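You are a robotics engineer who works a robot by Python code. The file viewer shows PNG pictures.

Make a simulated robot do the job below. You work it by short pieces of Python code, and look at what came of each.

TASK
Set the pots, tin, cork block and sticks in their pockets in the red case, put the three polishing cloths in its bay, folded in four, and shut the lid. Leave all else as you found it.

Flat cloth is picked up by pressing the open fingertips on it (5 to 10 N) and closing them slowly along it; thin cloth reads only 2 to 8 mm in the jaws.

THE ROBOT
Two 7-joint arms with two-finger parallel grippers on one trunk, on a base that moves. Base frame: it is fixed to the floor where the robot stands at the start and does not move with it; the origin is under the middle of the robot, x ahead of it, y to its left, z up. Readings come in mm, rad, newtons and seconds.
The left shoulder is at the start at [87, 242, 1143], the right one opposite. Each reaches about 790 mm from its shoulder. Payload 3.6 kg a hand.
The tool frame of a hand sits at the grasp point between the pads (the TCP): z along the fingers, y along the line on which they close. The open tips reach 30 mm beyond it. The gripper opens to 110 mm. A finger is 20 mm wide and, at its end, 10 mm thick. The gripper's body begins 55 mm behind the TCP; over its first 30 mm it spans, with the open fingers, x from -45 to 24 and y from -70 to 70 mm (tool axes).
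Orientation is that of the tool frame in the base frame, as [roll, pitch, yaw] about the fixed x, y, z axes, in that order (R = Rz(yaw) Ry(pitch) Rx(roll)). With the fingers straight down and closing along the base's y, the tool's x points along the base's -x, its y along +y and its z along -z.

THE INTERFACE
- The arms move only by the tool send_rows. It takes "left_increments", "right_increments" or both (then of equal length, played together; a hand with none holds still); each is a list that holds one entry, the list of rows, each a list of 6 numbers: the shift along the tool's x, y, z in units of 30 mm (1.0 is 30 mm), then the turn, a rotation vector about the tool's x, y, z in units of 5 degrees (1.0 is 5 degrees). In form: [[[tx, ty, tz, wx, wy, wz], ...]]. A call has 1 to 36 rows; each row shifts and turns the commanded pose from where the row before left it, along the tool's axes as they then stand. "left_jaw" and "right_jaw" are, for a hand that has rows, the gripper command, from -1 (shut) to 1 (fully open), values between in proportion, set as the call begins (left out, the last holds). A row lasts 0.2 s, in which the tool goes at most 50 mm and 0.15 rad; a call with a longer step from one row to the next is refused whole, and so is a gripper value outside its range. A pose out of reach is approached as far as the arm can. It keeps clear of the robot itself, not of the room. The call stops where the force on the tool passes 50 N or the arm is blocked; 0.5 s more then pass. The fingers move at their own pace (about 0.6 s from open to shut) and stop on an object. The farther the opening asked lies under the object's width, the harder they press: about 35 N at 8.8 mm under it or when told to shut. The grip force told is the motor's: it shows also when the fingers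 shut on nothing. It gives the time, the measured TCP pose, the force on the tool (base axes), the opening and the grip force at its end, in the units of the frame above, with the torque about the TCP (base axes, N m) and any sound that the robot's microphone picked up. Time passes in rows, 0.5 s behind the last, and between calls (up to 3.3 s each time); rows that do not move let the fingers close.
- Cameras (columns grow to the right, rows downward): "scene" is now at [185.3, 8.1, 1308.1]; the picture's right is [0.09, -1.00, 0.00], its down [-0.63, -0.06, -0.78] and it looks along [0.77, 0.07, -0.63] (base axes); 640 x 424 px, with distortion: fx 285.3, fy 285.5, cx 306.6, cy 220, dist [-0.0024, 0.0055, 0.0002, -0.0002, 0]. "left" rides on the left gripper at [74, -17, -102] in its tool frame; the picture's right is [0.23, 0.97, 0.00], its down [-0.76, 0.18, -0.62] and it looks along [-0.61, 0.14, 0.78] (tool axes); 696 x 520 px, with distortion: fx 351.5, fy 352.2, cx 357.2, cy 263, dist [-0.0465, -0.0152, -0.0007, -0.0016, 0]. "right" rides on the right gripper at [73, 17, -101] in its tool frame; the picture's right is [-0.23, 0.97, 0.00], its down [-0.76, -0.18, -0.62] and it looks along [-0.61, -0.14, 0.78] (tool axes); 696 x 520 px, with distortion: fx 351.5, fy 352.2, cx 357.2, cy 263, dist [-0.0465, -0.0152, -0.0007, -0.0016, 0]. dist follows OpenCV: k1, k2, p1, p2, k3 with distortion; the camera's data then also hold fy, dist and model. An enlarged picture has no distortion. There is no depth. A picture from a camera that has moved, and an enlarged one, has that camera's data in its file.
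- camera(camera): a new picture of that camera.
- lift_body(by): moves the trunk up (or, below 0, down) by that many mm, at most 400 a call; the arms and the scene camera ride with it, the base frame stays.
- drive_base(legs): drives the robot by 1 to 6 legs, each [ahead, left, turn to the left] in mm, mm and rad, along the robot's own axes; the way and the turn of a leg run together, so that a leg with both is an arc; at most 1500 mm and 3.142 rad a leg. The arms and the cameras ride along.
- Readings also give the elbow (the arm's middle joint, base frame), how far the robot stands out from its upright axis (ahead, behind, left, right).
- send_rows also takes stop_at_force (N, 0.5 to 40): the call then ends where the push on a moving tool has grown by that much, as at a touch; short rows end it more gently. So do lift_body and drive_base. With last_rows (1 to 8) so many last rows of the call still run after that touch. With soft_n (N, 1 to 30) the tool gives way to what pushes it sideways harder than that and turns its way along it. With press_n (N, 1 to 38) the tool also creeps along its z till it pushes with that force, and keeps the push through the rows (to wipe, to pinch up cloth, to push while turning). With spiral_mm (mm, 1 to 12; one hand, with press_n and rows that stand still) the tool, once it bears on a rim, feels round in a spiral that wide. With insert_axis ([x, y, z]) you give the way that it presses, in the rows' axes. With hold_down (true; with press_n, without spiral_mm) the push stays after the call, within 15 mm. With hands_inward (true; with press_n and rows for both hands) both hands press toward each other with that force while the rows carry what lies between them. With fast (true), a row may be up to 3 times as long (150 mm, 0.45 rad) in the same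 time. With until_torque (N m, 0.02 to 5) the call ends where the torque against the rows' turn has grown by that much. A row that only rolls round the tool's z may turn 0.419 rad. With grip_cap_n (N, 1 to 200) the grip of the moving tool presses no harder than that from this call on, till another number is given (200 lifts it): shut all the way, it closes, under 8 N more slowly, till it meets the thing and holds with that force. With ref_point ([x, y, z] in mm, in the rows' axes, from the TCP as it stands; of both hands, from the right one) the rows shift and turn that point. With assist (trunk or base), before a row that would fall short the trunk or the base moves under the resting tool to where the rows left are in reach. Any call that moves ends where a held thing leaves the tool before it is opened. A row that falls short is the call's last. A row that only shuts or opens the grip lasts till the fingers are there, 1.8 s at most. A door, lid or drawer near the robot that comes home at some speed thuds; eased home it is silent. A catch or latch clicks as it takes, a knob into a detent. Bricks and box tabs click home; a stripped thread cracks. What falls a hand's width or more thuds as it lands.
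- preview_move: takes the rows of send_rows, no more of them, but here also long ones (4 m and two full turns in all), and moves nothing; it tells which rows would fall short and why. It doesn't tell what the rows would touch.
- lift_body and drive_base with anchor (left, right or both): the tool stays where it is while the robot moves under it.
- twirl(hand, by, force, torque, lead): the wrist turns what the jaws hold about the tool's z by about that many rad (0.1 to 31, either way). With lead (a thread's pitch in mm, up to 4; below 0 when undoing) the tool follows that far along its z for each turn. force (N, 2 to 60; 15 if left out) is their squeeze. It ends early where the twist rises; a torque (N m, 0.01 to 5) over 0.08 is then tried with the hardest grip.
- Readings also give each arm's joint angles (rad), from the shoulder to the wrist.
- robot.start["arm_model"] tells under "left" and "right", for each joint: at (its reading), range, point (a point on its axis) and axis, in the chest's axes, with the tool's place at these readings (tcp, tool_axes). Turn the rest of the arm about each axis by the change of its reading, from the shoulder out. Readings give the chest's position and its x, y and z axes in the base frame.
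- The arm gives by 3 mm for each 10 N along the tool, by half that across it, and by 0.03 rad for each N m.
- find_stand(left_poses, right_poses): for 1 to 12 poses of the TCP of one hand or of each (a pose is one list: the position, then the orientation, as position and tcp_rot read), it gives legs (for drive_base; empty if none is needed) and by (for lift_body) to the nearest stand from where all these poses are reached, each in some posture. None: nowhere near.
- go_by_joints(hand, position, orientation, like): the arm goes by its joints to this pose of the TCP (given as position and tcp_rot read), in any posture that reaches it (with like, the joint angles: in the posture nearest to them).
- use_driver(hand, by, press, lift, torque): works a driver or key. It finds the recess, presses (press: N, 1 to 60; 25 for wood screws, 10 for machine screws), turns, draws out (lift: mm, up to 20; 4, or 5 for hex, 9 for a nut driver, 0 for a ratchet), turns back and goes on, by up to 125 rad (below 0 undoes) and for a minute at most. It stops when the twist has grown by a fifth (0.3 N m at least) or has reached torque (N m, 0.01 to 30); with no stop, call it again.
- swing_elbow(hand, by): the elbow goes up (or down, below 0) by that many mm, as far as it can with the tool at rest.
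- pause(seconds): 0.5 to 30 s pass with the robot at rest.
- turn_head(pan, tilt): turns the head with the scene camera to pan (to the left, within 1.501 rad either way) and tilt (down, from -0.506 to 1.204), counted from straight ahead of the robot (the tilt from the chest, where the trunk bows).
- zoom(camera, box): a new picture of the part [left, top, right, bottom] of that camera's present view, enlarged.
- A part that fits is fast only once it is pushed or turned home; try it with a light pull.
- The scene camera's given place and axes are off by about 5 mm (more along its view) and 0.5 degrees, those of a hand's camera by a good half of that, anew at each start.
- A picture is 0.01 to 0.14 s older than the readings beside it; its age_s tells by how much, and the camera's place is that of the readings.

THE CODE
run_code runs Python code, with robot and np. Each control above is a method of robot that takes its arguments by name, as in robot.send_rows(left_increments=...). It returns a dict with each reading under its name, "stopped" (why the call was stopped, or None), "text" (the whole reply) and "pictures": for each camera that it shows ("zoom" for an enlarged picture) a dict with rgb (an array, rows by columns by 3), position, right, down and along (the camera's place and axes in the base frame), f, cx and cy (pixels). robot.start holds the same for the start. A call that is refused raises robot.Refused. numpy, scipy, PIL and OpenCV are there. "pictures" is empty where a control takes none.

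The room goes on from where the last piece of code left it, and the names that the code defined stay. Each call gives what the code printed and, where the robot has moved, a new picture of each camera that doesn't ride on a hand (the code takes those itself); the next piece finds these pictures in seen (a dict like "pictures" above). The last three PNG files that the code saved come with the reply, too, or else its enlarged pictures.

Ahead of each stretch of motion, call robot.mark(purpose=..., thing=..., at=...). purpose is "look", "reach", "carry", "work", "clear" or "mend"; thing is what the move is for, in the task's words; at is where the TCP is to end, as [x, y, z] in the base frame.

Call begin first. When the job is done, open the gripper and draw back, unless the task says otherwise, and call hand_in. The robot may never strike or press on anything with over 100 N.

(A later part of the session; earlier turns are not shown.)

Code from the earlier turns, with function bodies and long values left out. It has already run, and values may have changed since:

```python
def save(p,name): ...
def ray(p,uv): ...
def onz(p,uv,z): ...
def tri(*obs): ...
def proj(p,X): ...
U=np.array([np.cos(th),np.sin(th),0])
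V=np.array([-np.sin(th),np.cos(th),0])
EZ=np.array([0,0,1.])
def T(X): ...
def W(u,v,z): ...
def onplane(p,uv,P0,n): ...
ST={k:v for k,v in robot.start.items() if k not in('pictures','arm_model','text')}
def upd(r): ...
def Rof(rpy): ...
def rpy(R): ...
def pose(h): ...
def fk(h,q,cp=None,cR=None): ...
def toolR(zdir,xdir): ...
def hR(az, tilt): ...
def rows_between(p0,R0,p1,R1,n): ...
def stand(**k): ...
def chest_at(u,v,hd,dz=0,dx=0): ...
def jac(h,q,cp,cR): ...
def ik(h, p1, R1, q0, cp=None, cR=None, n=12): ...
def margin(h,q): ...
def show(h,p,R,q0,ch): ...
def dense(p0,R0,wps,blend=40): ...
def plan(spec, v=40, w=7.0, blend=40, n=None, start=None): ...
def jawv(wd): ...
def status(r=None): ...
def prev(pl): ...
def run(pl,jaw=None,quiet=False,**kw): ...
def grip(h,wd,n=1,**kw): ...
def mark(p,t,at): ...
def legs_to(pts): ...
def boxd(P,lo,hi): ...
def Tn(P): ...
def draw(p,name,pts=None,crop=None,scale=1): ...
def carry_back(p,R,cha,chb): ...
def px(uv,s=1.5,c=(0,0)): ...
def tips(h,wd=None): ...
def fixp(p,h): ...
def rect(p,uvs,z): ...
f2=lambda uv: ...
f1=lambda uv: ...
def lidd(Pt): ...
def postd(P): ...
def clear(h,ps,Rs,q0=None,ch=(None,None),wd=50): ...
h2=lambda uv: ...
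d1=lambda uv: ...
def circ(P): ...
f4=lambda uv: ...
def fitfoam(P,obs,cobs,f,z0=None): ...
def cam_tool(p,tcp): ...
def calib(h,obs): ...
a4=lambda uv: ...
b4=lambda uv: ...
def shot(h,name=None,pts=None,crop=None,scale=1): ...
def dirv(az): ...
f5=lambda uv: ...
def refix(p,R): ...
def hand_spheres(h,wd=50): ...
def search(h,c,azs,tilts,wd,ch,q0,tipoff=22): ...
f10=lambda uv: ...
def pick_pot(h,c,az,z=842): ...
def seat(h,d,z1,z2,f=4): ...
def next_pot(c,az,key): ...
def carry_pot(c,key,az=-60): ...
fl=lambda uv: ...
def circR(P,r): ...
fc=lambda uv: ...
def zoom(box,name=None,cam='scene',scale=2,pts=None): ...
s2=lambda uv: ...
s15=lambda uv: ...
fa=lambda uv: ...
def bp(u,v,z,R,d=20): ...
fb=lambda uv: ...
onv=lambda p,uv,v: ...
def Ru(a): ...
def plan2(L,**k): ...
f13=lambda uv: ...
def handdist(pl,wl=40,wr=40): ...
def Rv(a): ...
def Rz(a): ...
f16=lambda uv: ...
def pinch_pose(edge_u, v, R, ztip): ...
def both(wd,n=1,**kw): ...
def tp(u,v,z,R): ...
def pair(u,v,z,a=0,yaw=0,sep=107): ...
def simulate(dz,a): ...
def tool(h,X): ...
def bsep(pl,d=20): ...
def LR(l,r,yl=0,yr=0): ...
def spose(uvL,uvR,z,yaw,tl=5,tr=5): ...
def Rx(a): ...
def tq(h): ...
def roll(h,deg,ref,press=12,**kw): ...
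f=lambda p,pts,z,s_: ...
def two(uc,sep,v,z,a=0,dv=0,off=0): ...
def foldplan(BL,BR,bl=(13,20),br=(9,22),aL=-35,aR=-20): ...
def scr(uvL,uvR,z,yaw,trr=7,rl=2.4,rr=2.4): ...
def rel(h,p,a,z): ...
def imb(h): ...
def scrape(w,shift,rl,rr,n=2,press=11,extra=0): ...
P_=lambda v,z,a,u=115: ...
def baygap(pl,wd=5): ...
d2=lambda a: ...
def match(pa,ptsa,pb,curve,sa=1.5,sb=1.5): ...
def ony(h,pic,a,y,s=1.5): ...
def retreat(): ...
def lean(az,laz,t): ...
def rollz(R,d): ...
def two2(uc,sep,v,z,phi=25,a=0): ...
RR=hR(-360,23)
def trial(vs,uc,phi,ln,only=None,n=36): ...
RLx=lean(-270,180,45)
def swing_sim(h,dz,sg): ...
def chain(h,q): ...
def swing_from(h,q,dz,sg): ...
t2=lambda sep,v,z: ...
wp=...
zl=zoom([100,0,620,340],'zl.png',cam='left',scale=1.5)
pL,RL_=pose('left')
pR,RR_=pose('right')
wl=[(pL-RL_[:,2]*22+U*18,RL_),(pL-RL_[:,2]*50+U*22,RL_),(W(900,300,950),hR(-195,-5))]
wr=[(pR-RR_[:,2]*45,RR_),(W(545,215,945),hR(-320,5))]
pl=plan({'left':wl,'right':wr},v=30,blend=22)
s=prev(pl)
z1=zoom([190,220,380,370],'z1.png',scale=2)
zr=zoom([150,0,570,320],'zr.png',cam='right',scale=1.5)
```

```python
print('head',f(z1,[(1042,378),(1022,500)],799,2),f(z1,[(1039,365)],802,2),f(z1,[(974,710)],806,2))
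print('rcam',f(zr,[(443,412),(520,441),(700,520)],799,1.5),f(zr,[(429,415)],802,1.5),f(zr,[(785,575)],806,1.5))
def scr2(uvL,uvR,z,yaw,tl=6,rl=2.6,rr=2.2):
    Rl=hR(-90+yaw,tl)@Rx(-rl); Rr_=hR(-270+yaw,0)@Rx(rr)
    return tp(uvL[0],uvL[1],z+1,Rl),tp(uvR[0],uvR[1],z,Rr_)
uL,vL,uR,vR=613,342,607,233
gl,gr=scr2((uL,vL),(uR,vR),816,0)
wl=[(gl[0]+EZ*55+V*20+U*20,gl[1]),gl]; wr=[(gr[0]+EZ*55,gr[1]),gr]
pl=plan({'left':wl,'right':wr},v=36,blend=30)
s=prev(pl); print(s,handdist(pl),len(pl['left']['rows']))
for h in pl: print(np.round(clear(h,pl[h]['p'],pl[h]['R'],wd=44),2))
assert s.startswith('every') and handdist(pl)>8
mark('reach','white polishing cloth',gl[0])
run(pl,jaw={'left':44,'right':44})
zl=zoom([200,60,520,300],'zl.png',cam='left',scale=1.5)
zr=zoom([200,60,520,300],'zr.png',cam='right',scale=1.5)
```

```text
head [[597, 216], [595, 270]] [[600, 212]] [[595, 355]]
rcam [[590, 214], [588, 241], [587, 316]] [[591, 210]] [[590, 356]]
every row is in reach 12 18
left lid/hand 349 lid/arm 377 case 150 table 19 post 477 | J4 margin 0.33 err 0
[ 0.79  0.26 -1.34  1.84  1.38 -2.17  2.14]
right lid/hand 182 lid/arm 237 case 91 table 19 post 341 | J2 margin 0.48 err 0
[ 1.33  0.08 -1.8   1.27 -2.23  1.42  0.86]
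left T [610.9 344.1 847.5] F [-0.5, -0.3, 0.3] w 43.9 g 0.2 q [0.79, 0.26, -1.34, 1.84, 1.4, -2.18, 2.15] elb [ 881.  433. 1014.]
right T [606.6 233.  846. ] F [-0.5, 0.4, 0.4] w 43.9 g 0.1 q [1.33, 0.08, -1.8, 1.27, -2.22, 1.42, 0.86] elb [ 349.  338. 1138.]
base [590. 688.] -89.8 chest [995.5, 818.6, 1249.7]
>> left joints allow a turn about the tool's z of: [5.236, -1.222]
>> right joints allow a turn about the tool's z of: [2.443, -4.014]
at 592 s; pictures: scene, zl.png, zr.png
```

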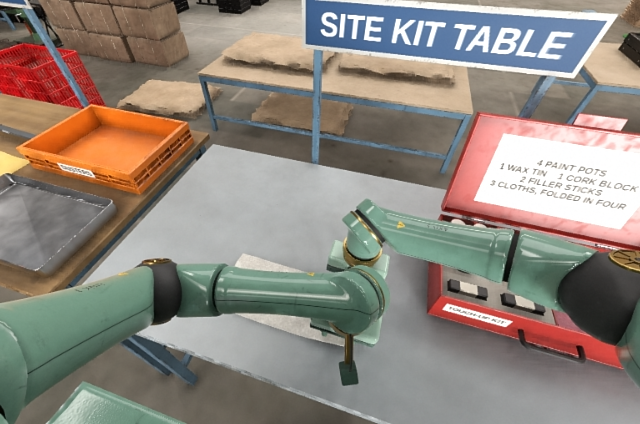

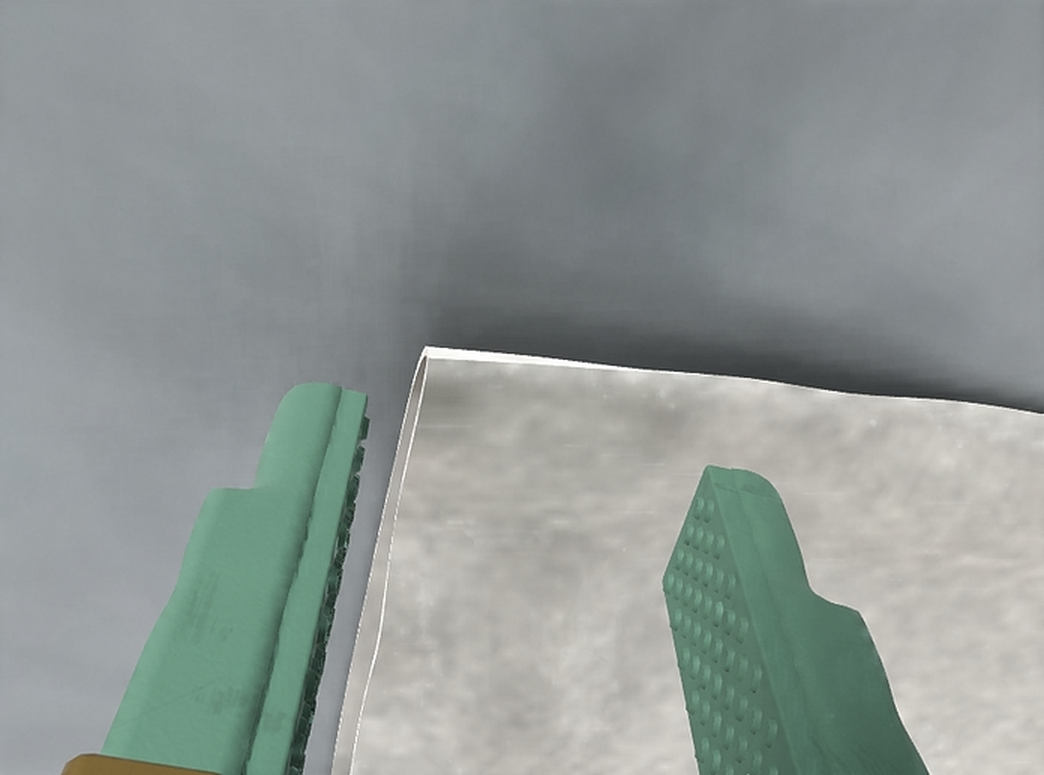

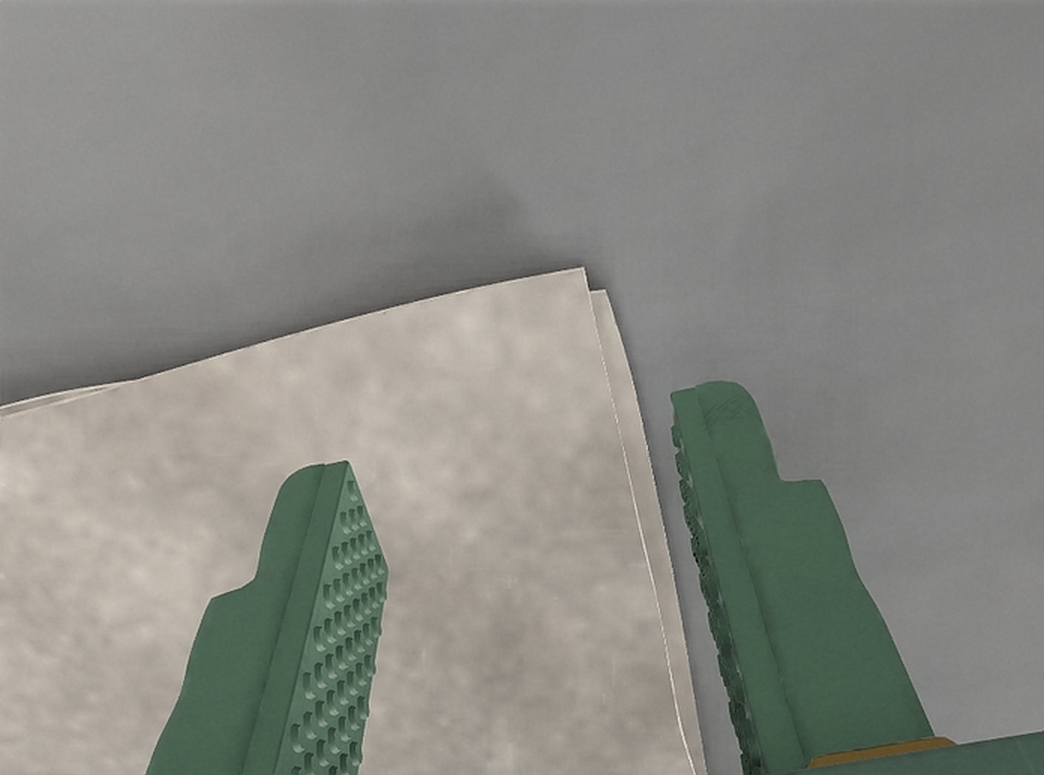

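```python
print('L low',[rel('left',zl,a,800) for a in [(400,430),(380,530),(357,640)]],'top',[rel('left',zl,a,806) for a in [(426,349),(405,460),(385,590)]])
print('R low',[rel('right',zr,a,799) for a in [(606,291),(632,375),(650,460),(672,570)]],'top',[rel('right',zr,a,802) for a in [(584,268),(607,375),(625,460),(648,570)]])
```

```text
L low [[-5.6, -15.7], [-24.5, -15.9], [-49.2, -16.3]] top [[11.5, -14.7], [-6.4, -14.6], [-31.5, -13.7]]
R low [[19.3, 16.0], [6.2, 17.5], [-8.2, 18.0], [-29.3, 18.5]] top [[24.1, 13.8], [8.3, 14.1], [-5.8, 14.4], [-26.5, 14.8]]
at 592 s; pictures: none, as the robot has not moved
```

```python
T0={h:tq(h) for h in('left','right')}
gl2,gr2=scr2((uL+1.5,vL-2.5),(uR,vR),800,0)
pl=plan({'left':[gl2],'right':[gr2]},n=2)
s=prev(pl); assert s.startswith('every'); print(handdist(pl))
run(pl,quiet=True)
r=upd(robot.send_rows(left_increments=[[[0]*6]*2],right_increments=[[[0]*6]*2],press_n=11))
iL,iR=imb('left'),imb('right'); print(iL,iR)
mark('work','white polishing cloth',pose('left')[0])
scrape(30,6.5,0.7,0.0 if iR[0]<-0.2 else 0.6)
zl=zoom([200,60,520,300],'zl.png',cam='left',scale=1)
zr=zoom([240,100,480,280],'zr.png',cam='right',scale=1.5)
```

```text
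10
(0.248, -13.3) (-0.02, -14.5)
w 31.4 28.7 (0.134, -10.3) (0.108, -7.6) [np.float64(2.6), np.float64(-3.01)] None
at 595 s; pictures: scene, zl.png, zr.png
```

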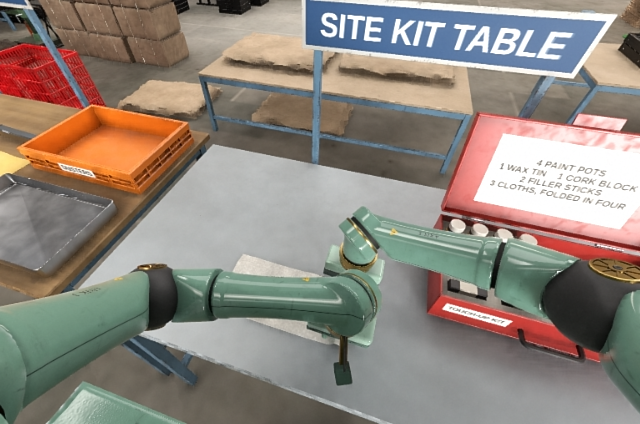

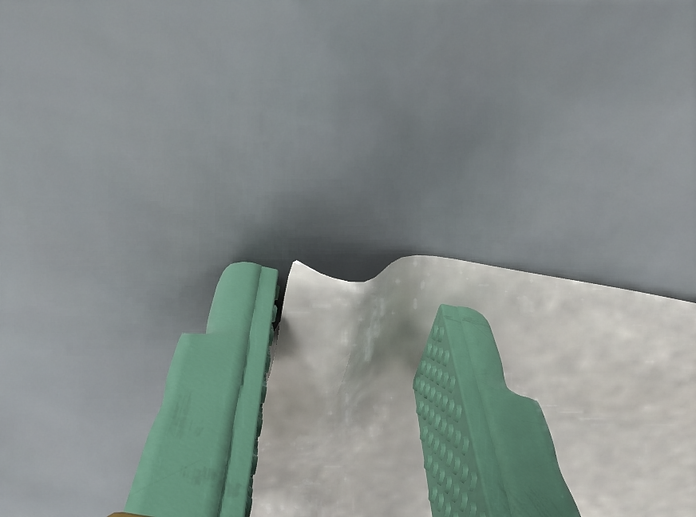

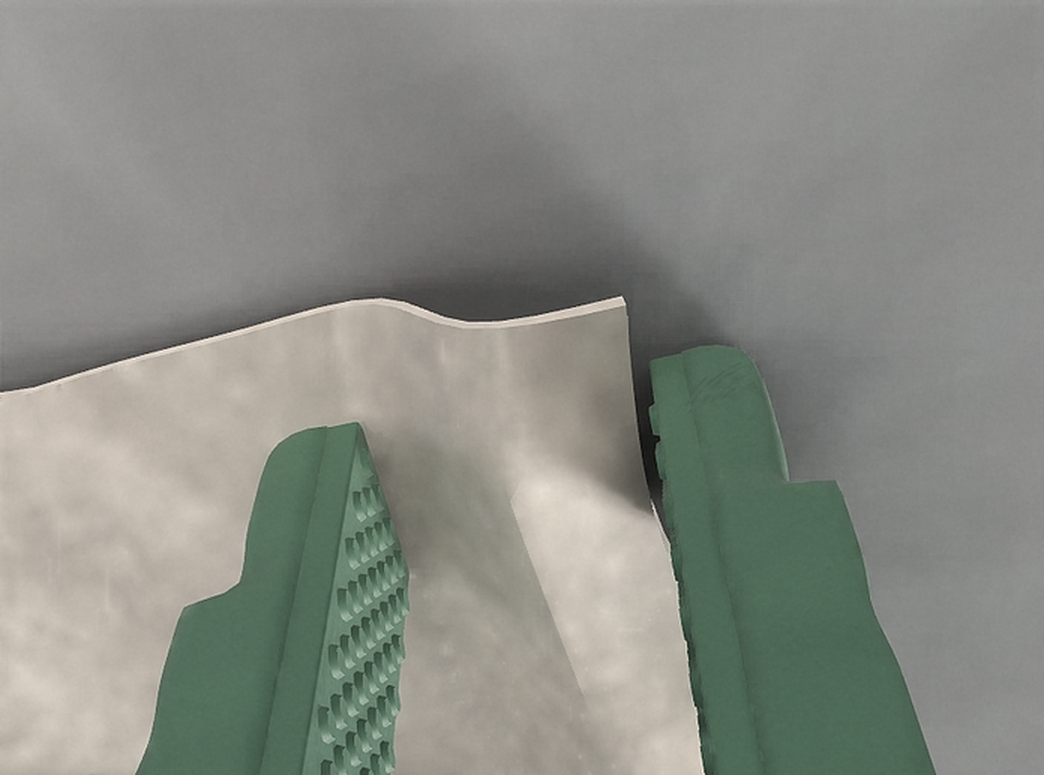

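```python
scrape(19,4,0.8,0.9,n=2,press=10)
zl=zoom([200,60,520,300],'zl.png',cam='left',scale=1)
zr=zoom([240,100,480,280],'zr.png',cam='right',scale=1.5)
```

```text
w 19.1 16.5 (0.091, -8.9) (0.054, -9.6) [np.float64(3.28), np.float64(-3.82)] None
at 596 s; pictures: scene, zl.png, zr.png
```

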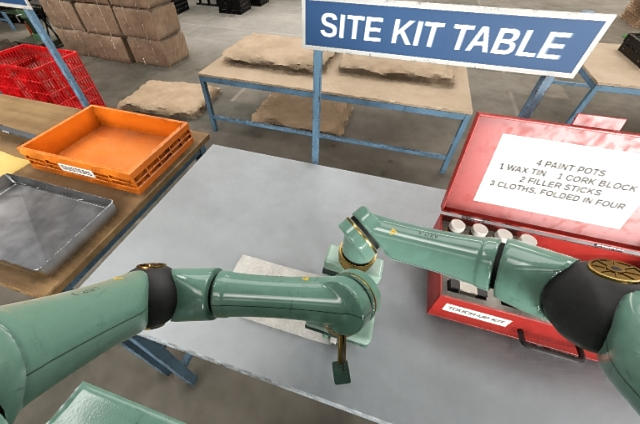

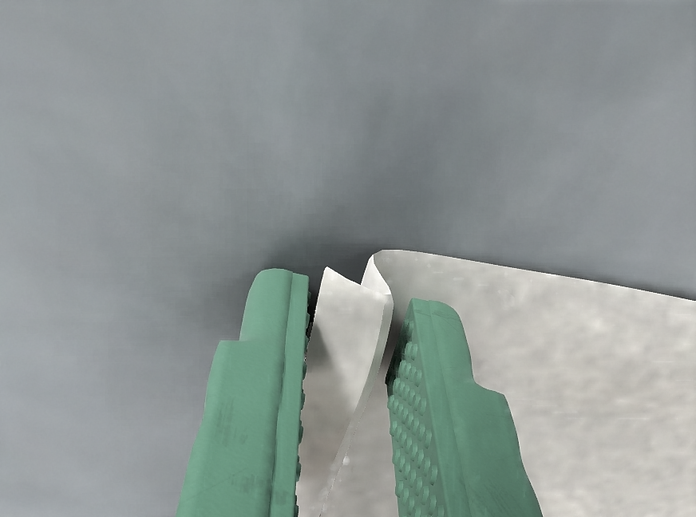

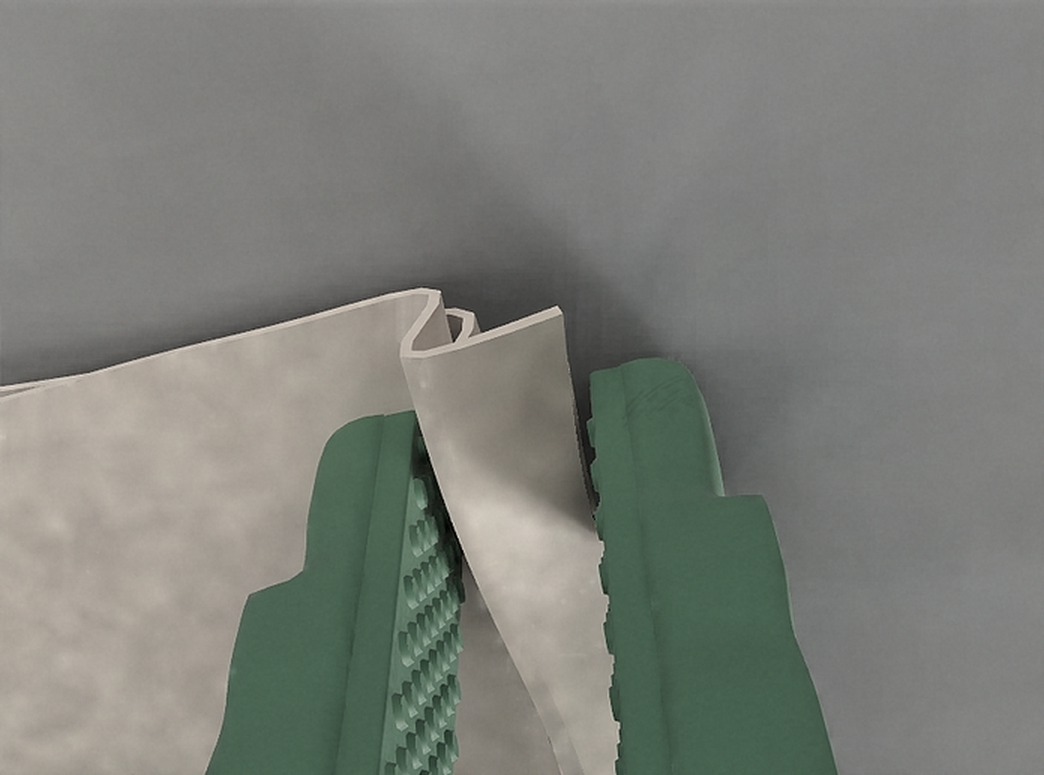

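```python
scrape(0,3.5,1.2,1.2,n=2,press=9,extra=2)
both(0,2,grip_cap_n=32); status()
zl=zoom([200,60,520,300],'zl.png',cam='left',scale=1)
zr=zoom([240,100,480,280],'zr.png',cam='right',scale=1.5)
```

```text
w 12.9 8.6 (0.14, -9.7) (0.036, -9.5) [np.float64(4.59), np.float64(-5.08)] None
left T [623.4 342.7 830.1] F [-2.5, 0.4, 10.4] w 11.2 g 34.7 q [0.77, 0.28, -1.35, 1.8, 1.35, -2.15, 2.1] elb [ 887.  439. 1011.]
right T [618.3 232.9 827.9] F [-1.3, -0.3, 9.8] w 8.6 g 10.3 q [1.28, 0.06, -1.78, 1.2, -2.22, 1.35, 0.85] elb [ 357.  345. 1123.]
base [590. 688.] -89.8 chest [994.4, 819.8, 1249.6]
at 598 s; pictures: scene, zl.png, zr.png
```

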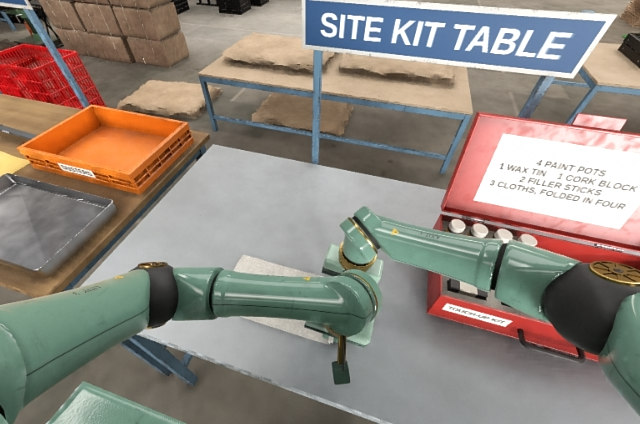

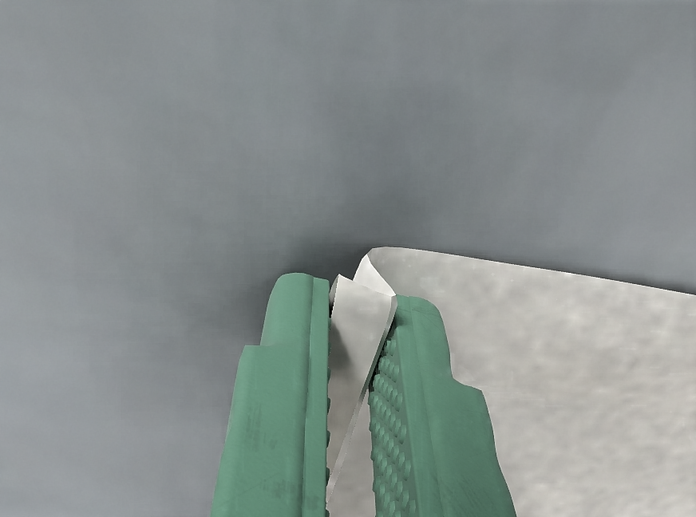

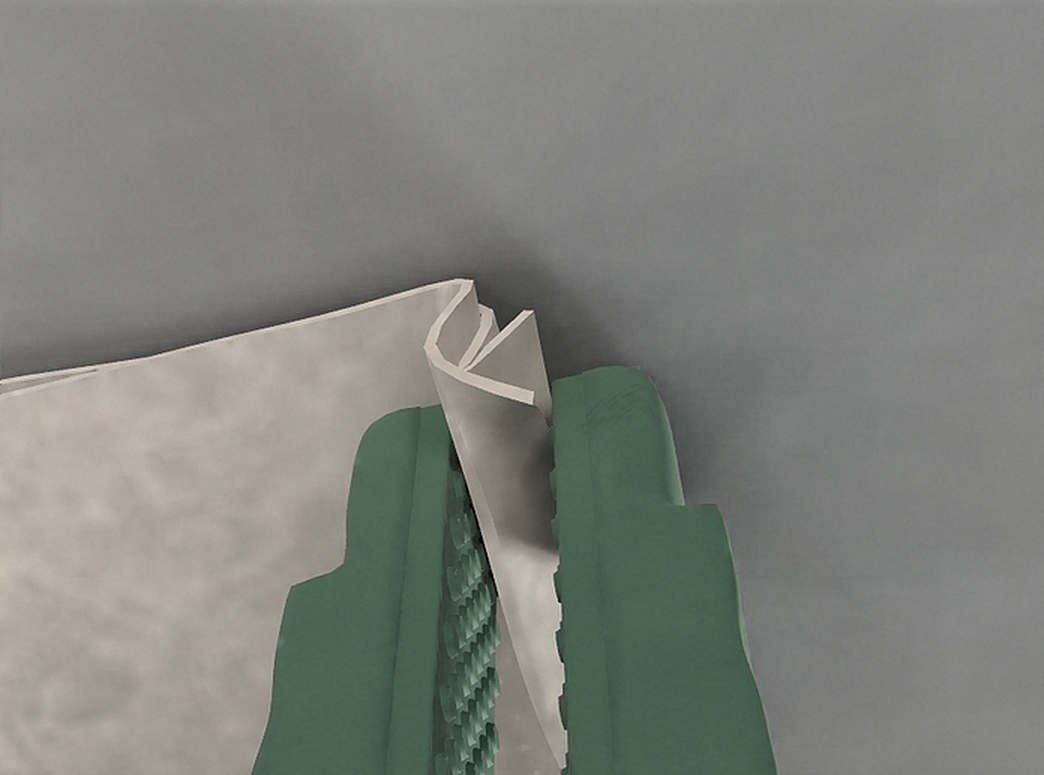

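```python
r=robot.camera(camera='right'); 
r=upd(robot.send_rows(right_increments=[[[0]*6]*3],right_jaw=-1,grip_cap_n=200))
print(ST['left_gripper_width'],ST['left_finger_force'],ST['right_gripper_width'],ST['right_finger_force'])
zr=zoom([240,100,480,280],'zr.png',cam='right',scale=1.5)
```

```text
11.2 35.2 8.6 10.2
at 599 s; pictures: scene, zr.png
```

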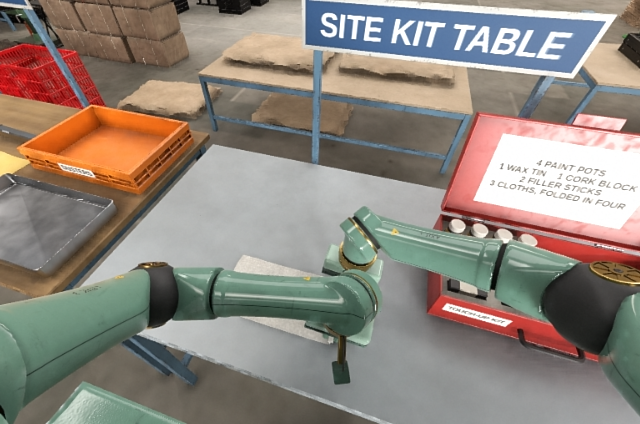

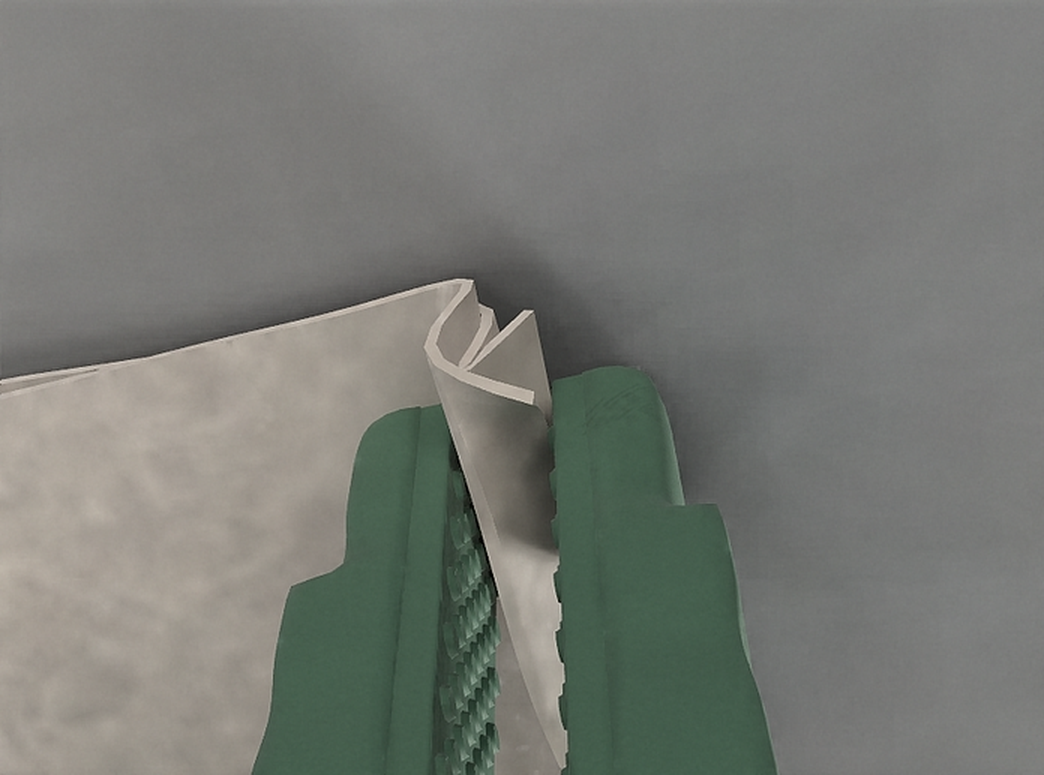

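```python
r=upd(robot.send_rows(left_increments=[[[0,0,-3/30,0,0,0],[0]*6,[0]*6]],right_increments=[[[0,0,-3/30,0,0,0],[0]*6,[0]*6]],left_jaw=-1,right_jaw=-1,grip_cap_n=30))
status(r)
zr=zoom([240,100,480,280],'zr.png',cam='right',scale=1.5)
```

```text
left T [624.5 342.7 830.1] F [-1.5, -0.4, 3.5] w 10.9 g 35.8 q [0.77, 0.28, -1.35, 1.8, 1.35, -2.16, 2.11] elb [ 887.  439. 1011.]
right T [618.1 233.1 828.4] F [-0.8, 0.4, 3.3] w 5.9 g 27.3 q [1.28, 0.06, -1.78, 1.2, -2.22, 1.35, 0.86] elb [ 357.  344. 1124.]
base [590. 688.] -89.8 chest [995.1, 818.8, 1249.5]
>> left joints allow a turn about the tool's z of: [5.236, -1.396]
>> right joints allow a turn about the tool's z of: [2.443, -4.014]
at 600 s; pictures: scene, zr.png
```

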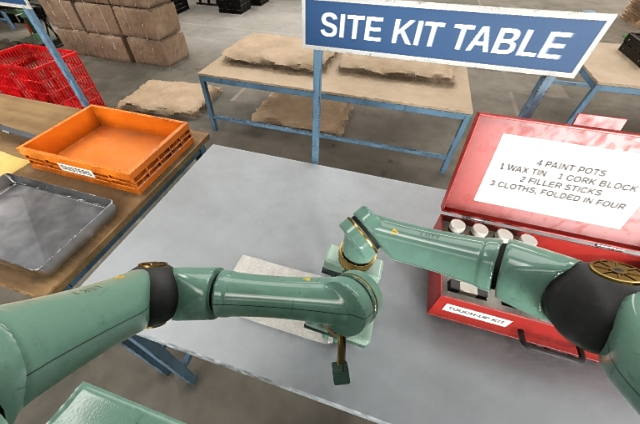

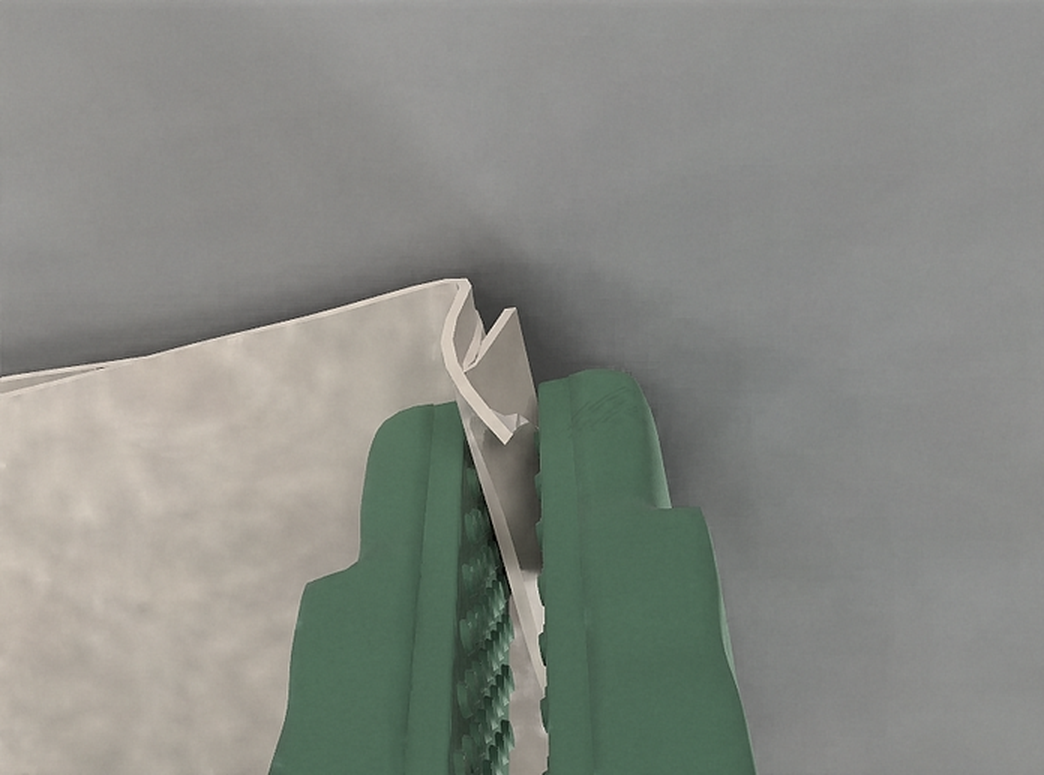

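```python
tipL=T(pose('left')[0]+pose('left')[1][:,2]*30); tipR=T(pose('right')[0]+pose('right')[1][:,2]*30); print(tipL.round(1),tipR.round(1))
SEP=float(np.linalg.norm((tipL-tipR)[:2]))-2; print(SEP)
c=(tipL+tipR)/2
g=pair(c[0]+20,c[1],900,0,87,SEP)
pl=plan2([g],v=22)
s=prev(pl); print(s,len(pl['left']['rows']),handdist(pl,11,6)); assert s.startswith('every')
mark('carry','white polishing cloth',g[0][0])
run(pl,grip_cap_n=32)
zl=zoom([150,0,570,320],'zl.png',cam='left',scale=1)
zr=zoom([150,0,570,320],'zr.png',cam='right',scale=1.5)
```

```text
[627.2 339.7 800.4] [620.6 233.1 798.5]
104.75252486795779
every row is in reach 6 9
left T [648.2 342.9 928.5] F [-0.4, -0.1, -0.3] w 10.9 g 34.8 q [0.94, 0.42, -1.3, 2.13, 1.65, -2.31, 2.28] elb [ 929.  409. 1055.]
right T [640.9 229.9 928.6] F [-0.1, 0.4, 0.4] w 5.6 g 27.0 q [1.48, -0.04, -1.74, 1.13, -2.03, 1.67, 0.72] elb [ 388.  328. 1185.]
base [590. 688.] -89.8 chest [995.4, 818.6, 1249.5]
>> left joints allow a turn about the tool's z of: [5.411, -0.698]
>> right joints allow a turn about the tool's z of: [2.618, -3.665]
at 601 s; pictures: scene, zl.png, zr.png
```

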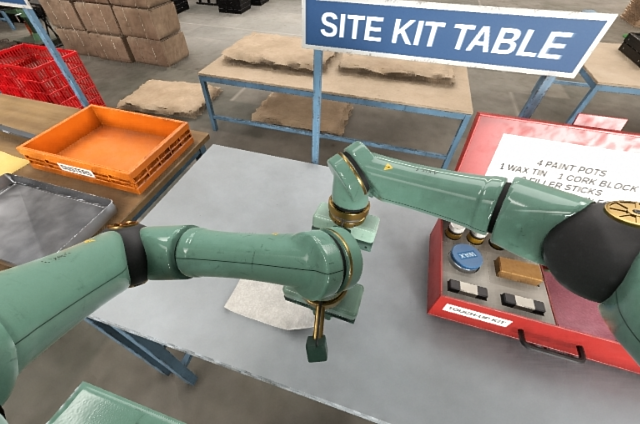

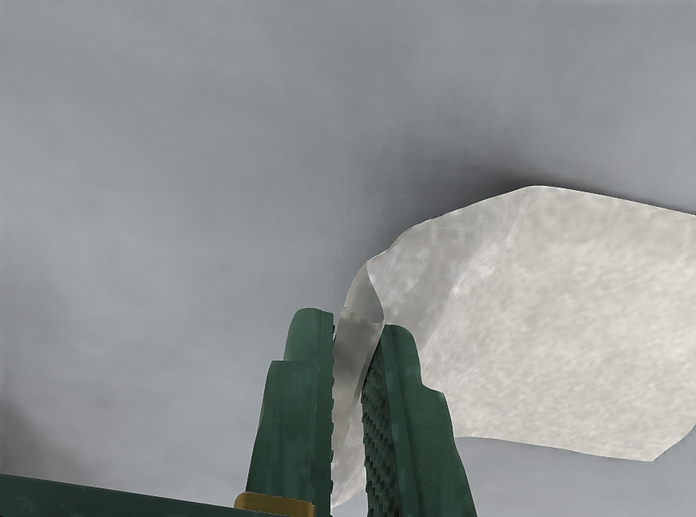

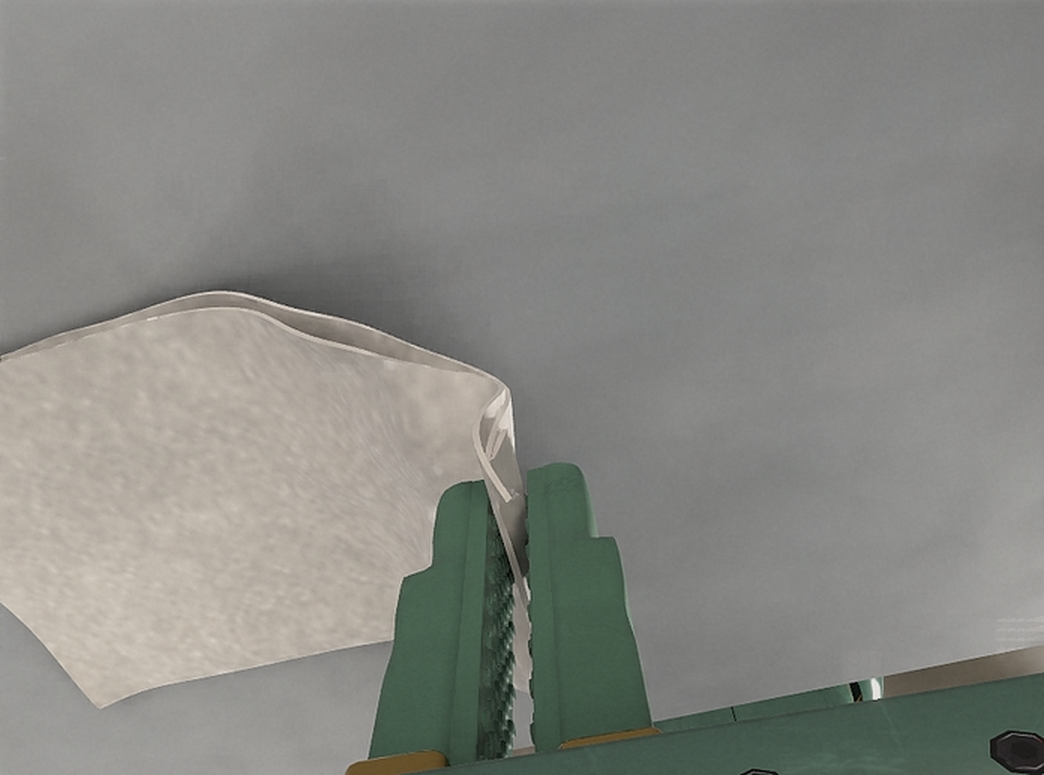

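```python
SEP=104
L=[pair(650,275,990,0,74,104),pair(580,268,1112,0,38,106),pair(463,278,1178,5,0,104)]
pl=plan2(L,v=34,blend=50)
s=prev(pl); print(s,len(pl['left']['rows']),handdist(pl,11,6),bsep(pl,25))
for h in pl: print(np.round(clear(h,pl[h]['p'],pl[h]['R'],wd=10),2))
assert s.startswith('every')
mark('carry','white polishing cloth',L[-1][0][0])
run(pl)
z1=zoom([370,150,620,380],'z1.png',scale=1.5)
zr=zoom([150,0,570,320],'zr.png',cam='right',scale=1.5)
```

```text
every row is in reach 15 37 [106. 105. 105. 104. 103. 102. 101. 102. 103. 103. 102. 101. 101. 102.
 104. 106.]
left lid/hand 331 lid/arm 403 case 211 table 102 post 399 | J6 margin 0.12 err 0
[ 1.58 -0.07 -0.95  1.44  2.68 -2.74  1.1 ]
right lid/hand 219 lid/arm 277 case 171 table 102 post 304 | J2 margin 0.36 err 0
[ 1.89  0.81 -1.37  1.88 -1.92  2.18  1.98]
left T [ 520.7  277.9 1207.4] F [-0.5, 0.3, 0.0] w 10.9 g 34.8 q [1.69, 0.0, -1.11, 1.46, 2.56, -2.41, 0.84] elb [ 803.  324. 1267.]
right T [ 405.7  274.1 1206.3] F [-0.1, 0.6, 0.6] w 5.3 g 25.0 q [1.9, 0.81, -1.39, 1.87, -1.92, 2.18, 1.97] elb [ 141.  402. 1307.]
base [590. 688.] -89.8 chest [995.4, 818.4, 1249.5]
>> left joints allow a turn about the tool's z of: [4.189, -2.967]
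>> right joints allow a turn about the tool's z of: [1.396, -4.887]
at 606 s; pictures: scene, z1.png, zr.png
```

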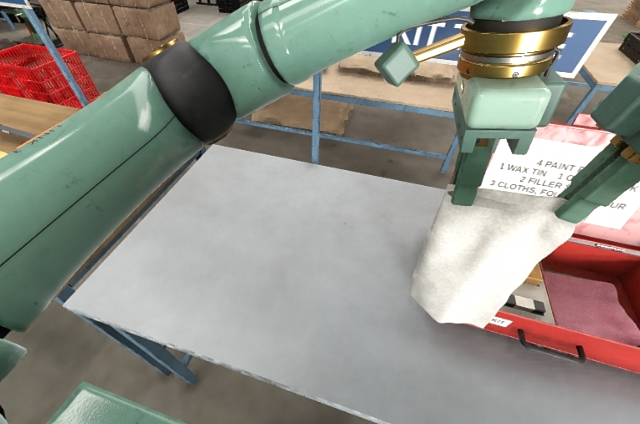

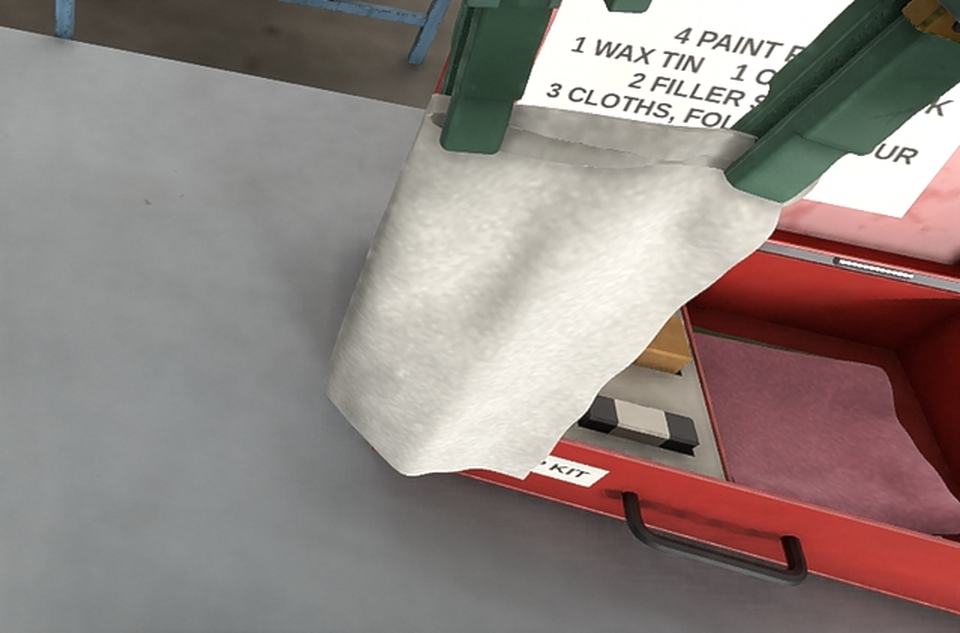

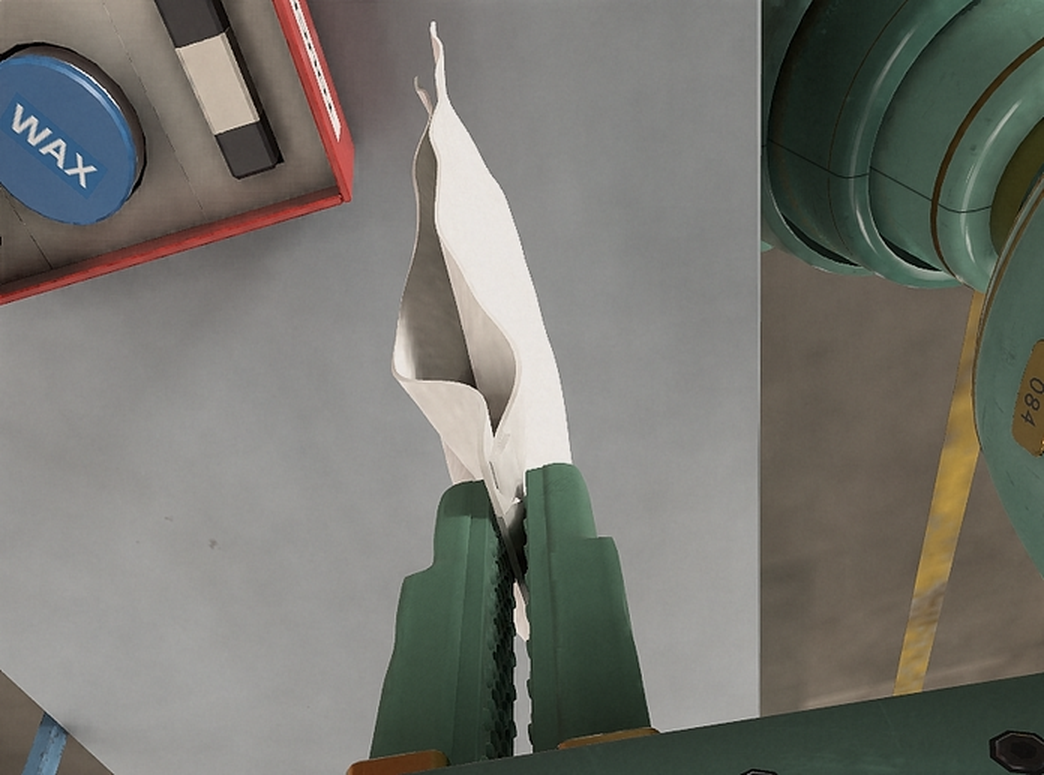

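```python
mark('carry','white polishing cloth',W(172,201,1207))
r=upd(robot.drive_base(legs=legs_to([(248,613,-90)]))); 
upd(robot.turn_head(pan=-0.2,tilt=0.95)); status(r)
zh=zoom([240,100,440,300],'zh.png',scale=2)
zl=zoom([150,0,570,320],'zl.png',cam='left',scale=1.5)
zr=zoom([150,0,570,320],'zr.png',cam='right',scale=1.5)
```

```text
left T [ 166.9  205.8 1207.5] F [-0.8, 0.1, 0.2] w 10.9 g 35.6 q [1.69, 0.0, -1.11, 1.46, 2.56, -2.41, 0.84] elb [ 450.  247. 1267.]
right T [  51.6  203.6 1206.6] F [-0.3, 1.0, 0.5] w 5.3 g 24.7 q [1.9, 0.81, -1.38, 1.87, -1.92, 2.17, 1.98] elb [-212.  335. 1306.]
base [244. 615.] -90.9 chest [659.7, 702.6, 1249.5]
at 610 s; pictures: scene, zh.png, zl.png, zr.png
```

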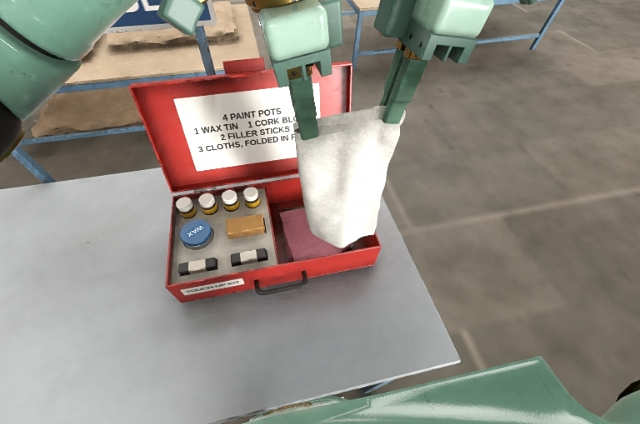

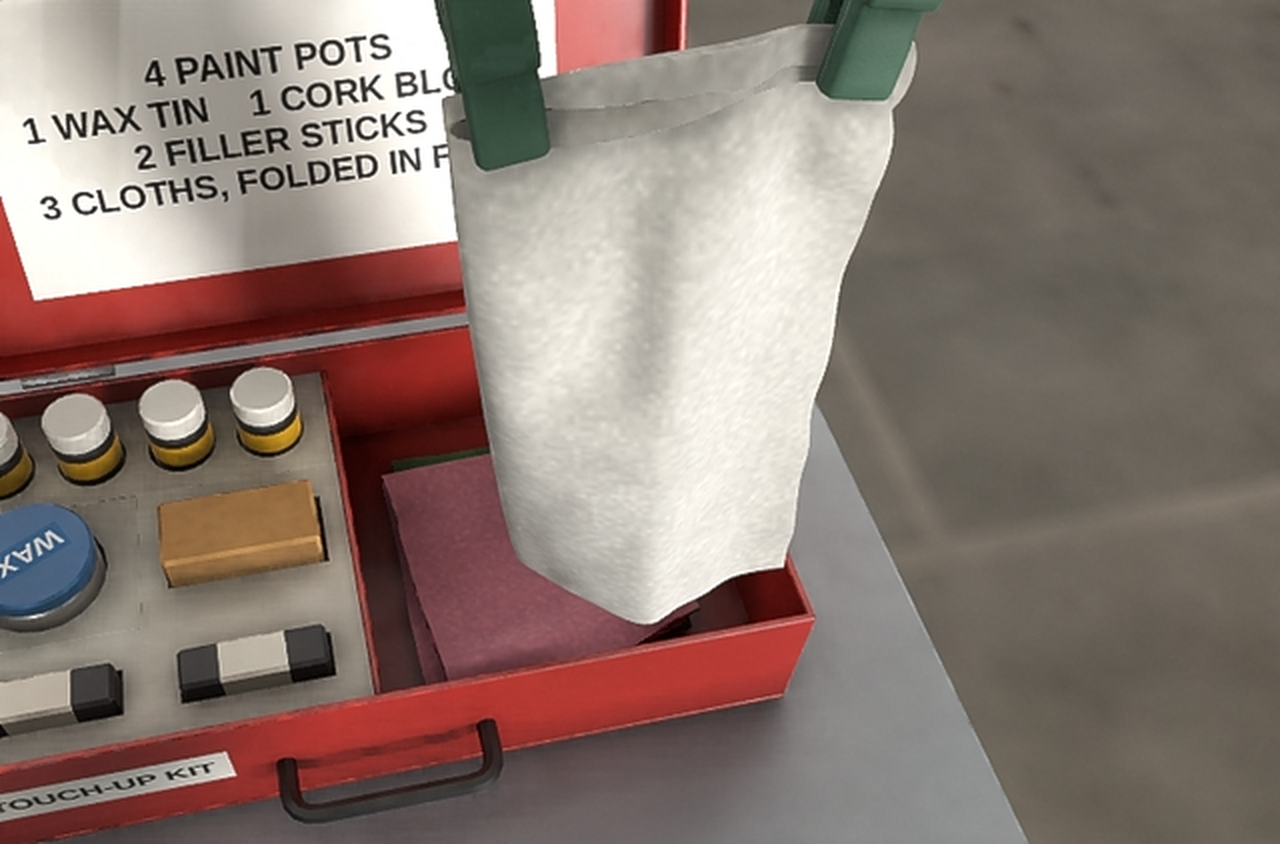

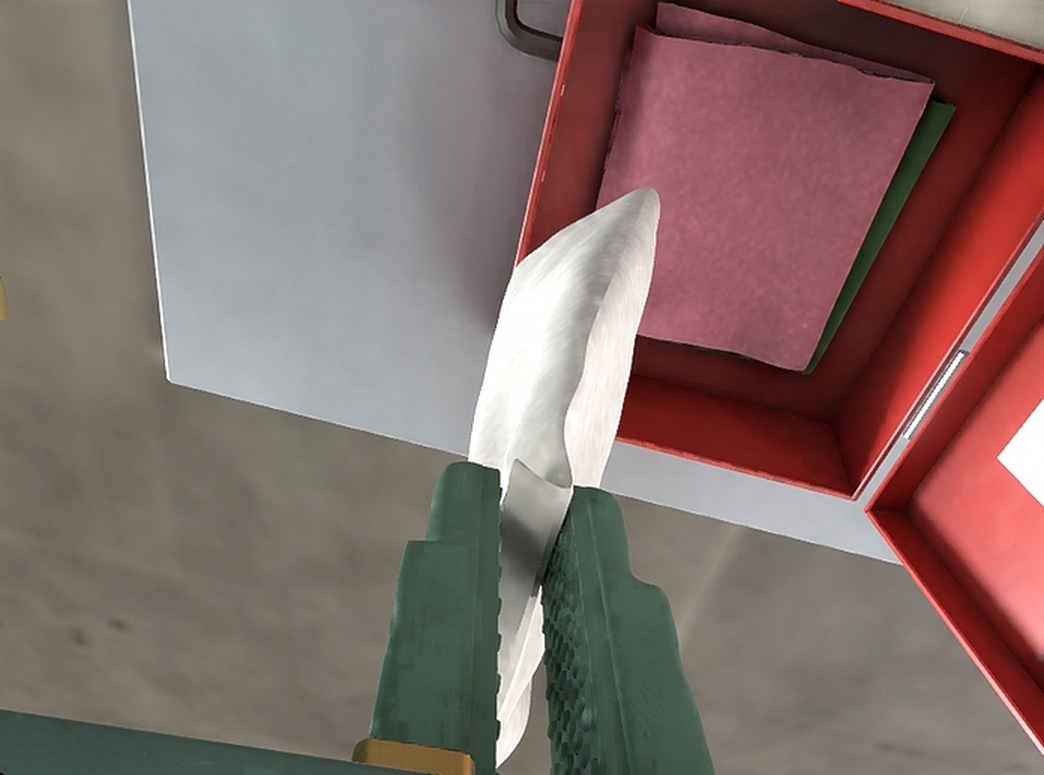

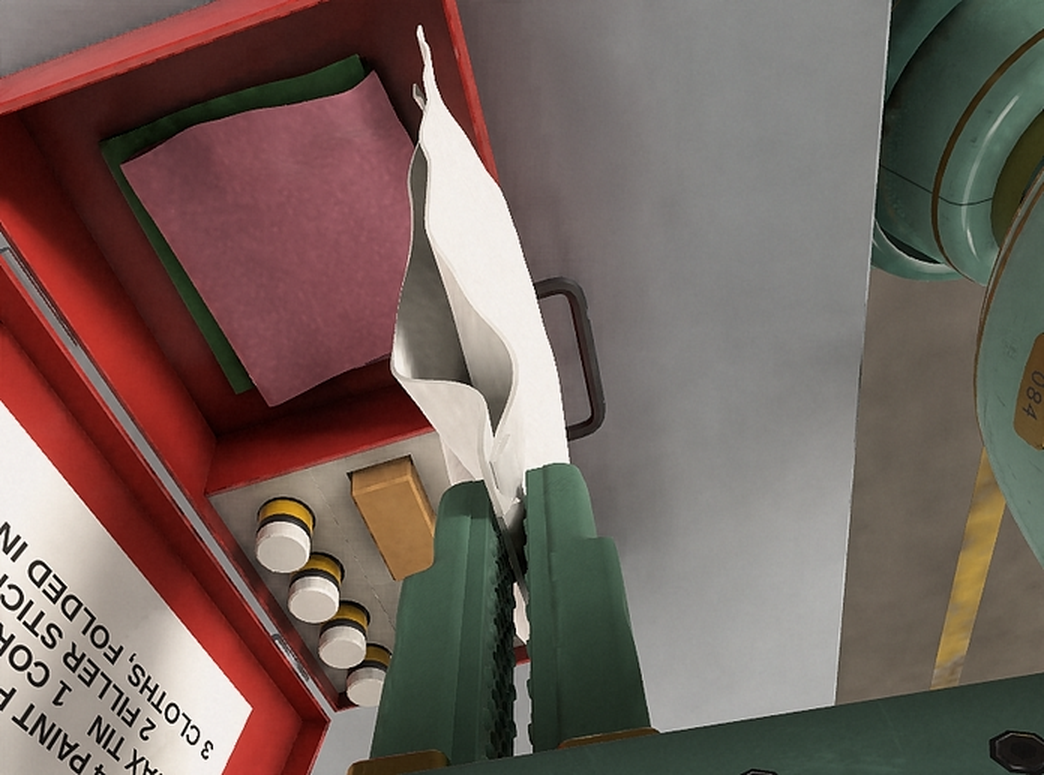

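```python
X,e=tri((zh,px((522,561),2)),(zl,px((650,188)))); print('crease',T(X).round(),e)
X,e=tri((zh,px((648,624),2)),(zl,px((517,266))),(zr,px((500,187)))); print('apex',T(X).round(),e)
X,e=tri((zh,px((783,567),2)),(zr,px((420,26)))); print('open',T(X).round(),e)
for nm,a,b in [('pink back L',(934,82),(271,406)),('pink back R',(803,370),(121,165))]:
    X,e=tri((zl,px(a)),(zr,px(b))); print(nm,T(X).round(),e)
X,e=tri((zh,px((698,603),2)),(zr,px((374,71)))); print('pink front R',T(X).round(),e)
print('pink FL',f(zl,[(638,25),(660,3),(605,170)],815,1.5))
print('rim by left',f(zl,[(855,497),(575,15),(520,255)],879,1.5),'right',f(zr,[(450,5),(540,330),(332,715)],879,1.5))
```

```text
crease [145. 176. 900.] [1.5, 1.5]
apex [ 92. 225. 895.] [4.3, 1.3, 3.9]
open [ 23. 209. 902.] [1.8, 1.8]
pink back L [197.  54. 818.] [0.7, 0.7]
pink back R [ 49.  46. 822.] [0.2, 0.2]
pink front R [ 46. 181. 830.] [2.7, 2.7]
pink FL [[185, 197], [195, 189], [122, 193]]
rim by left [[8, 0], [191, 225], [92, 226]] right [[22, 225], [169, 231], [432, -1]]
at 610 s; pictures: none, as the robot has not moved
```

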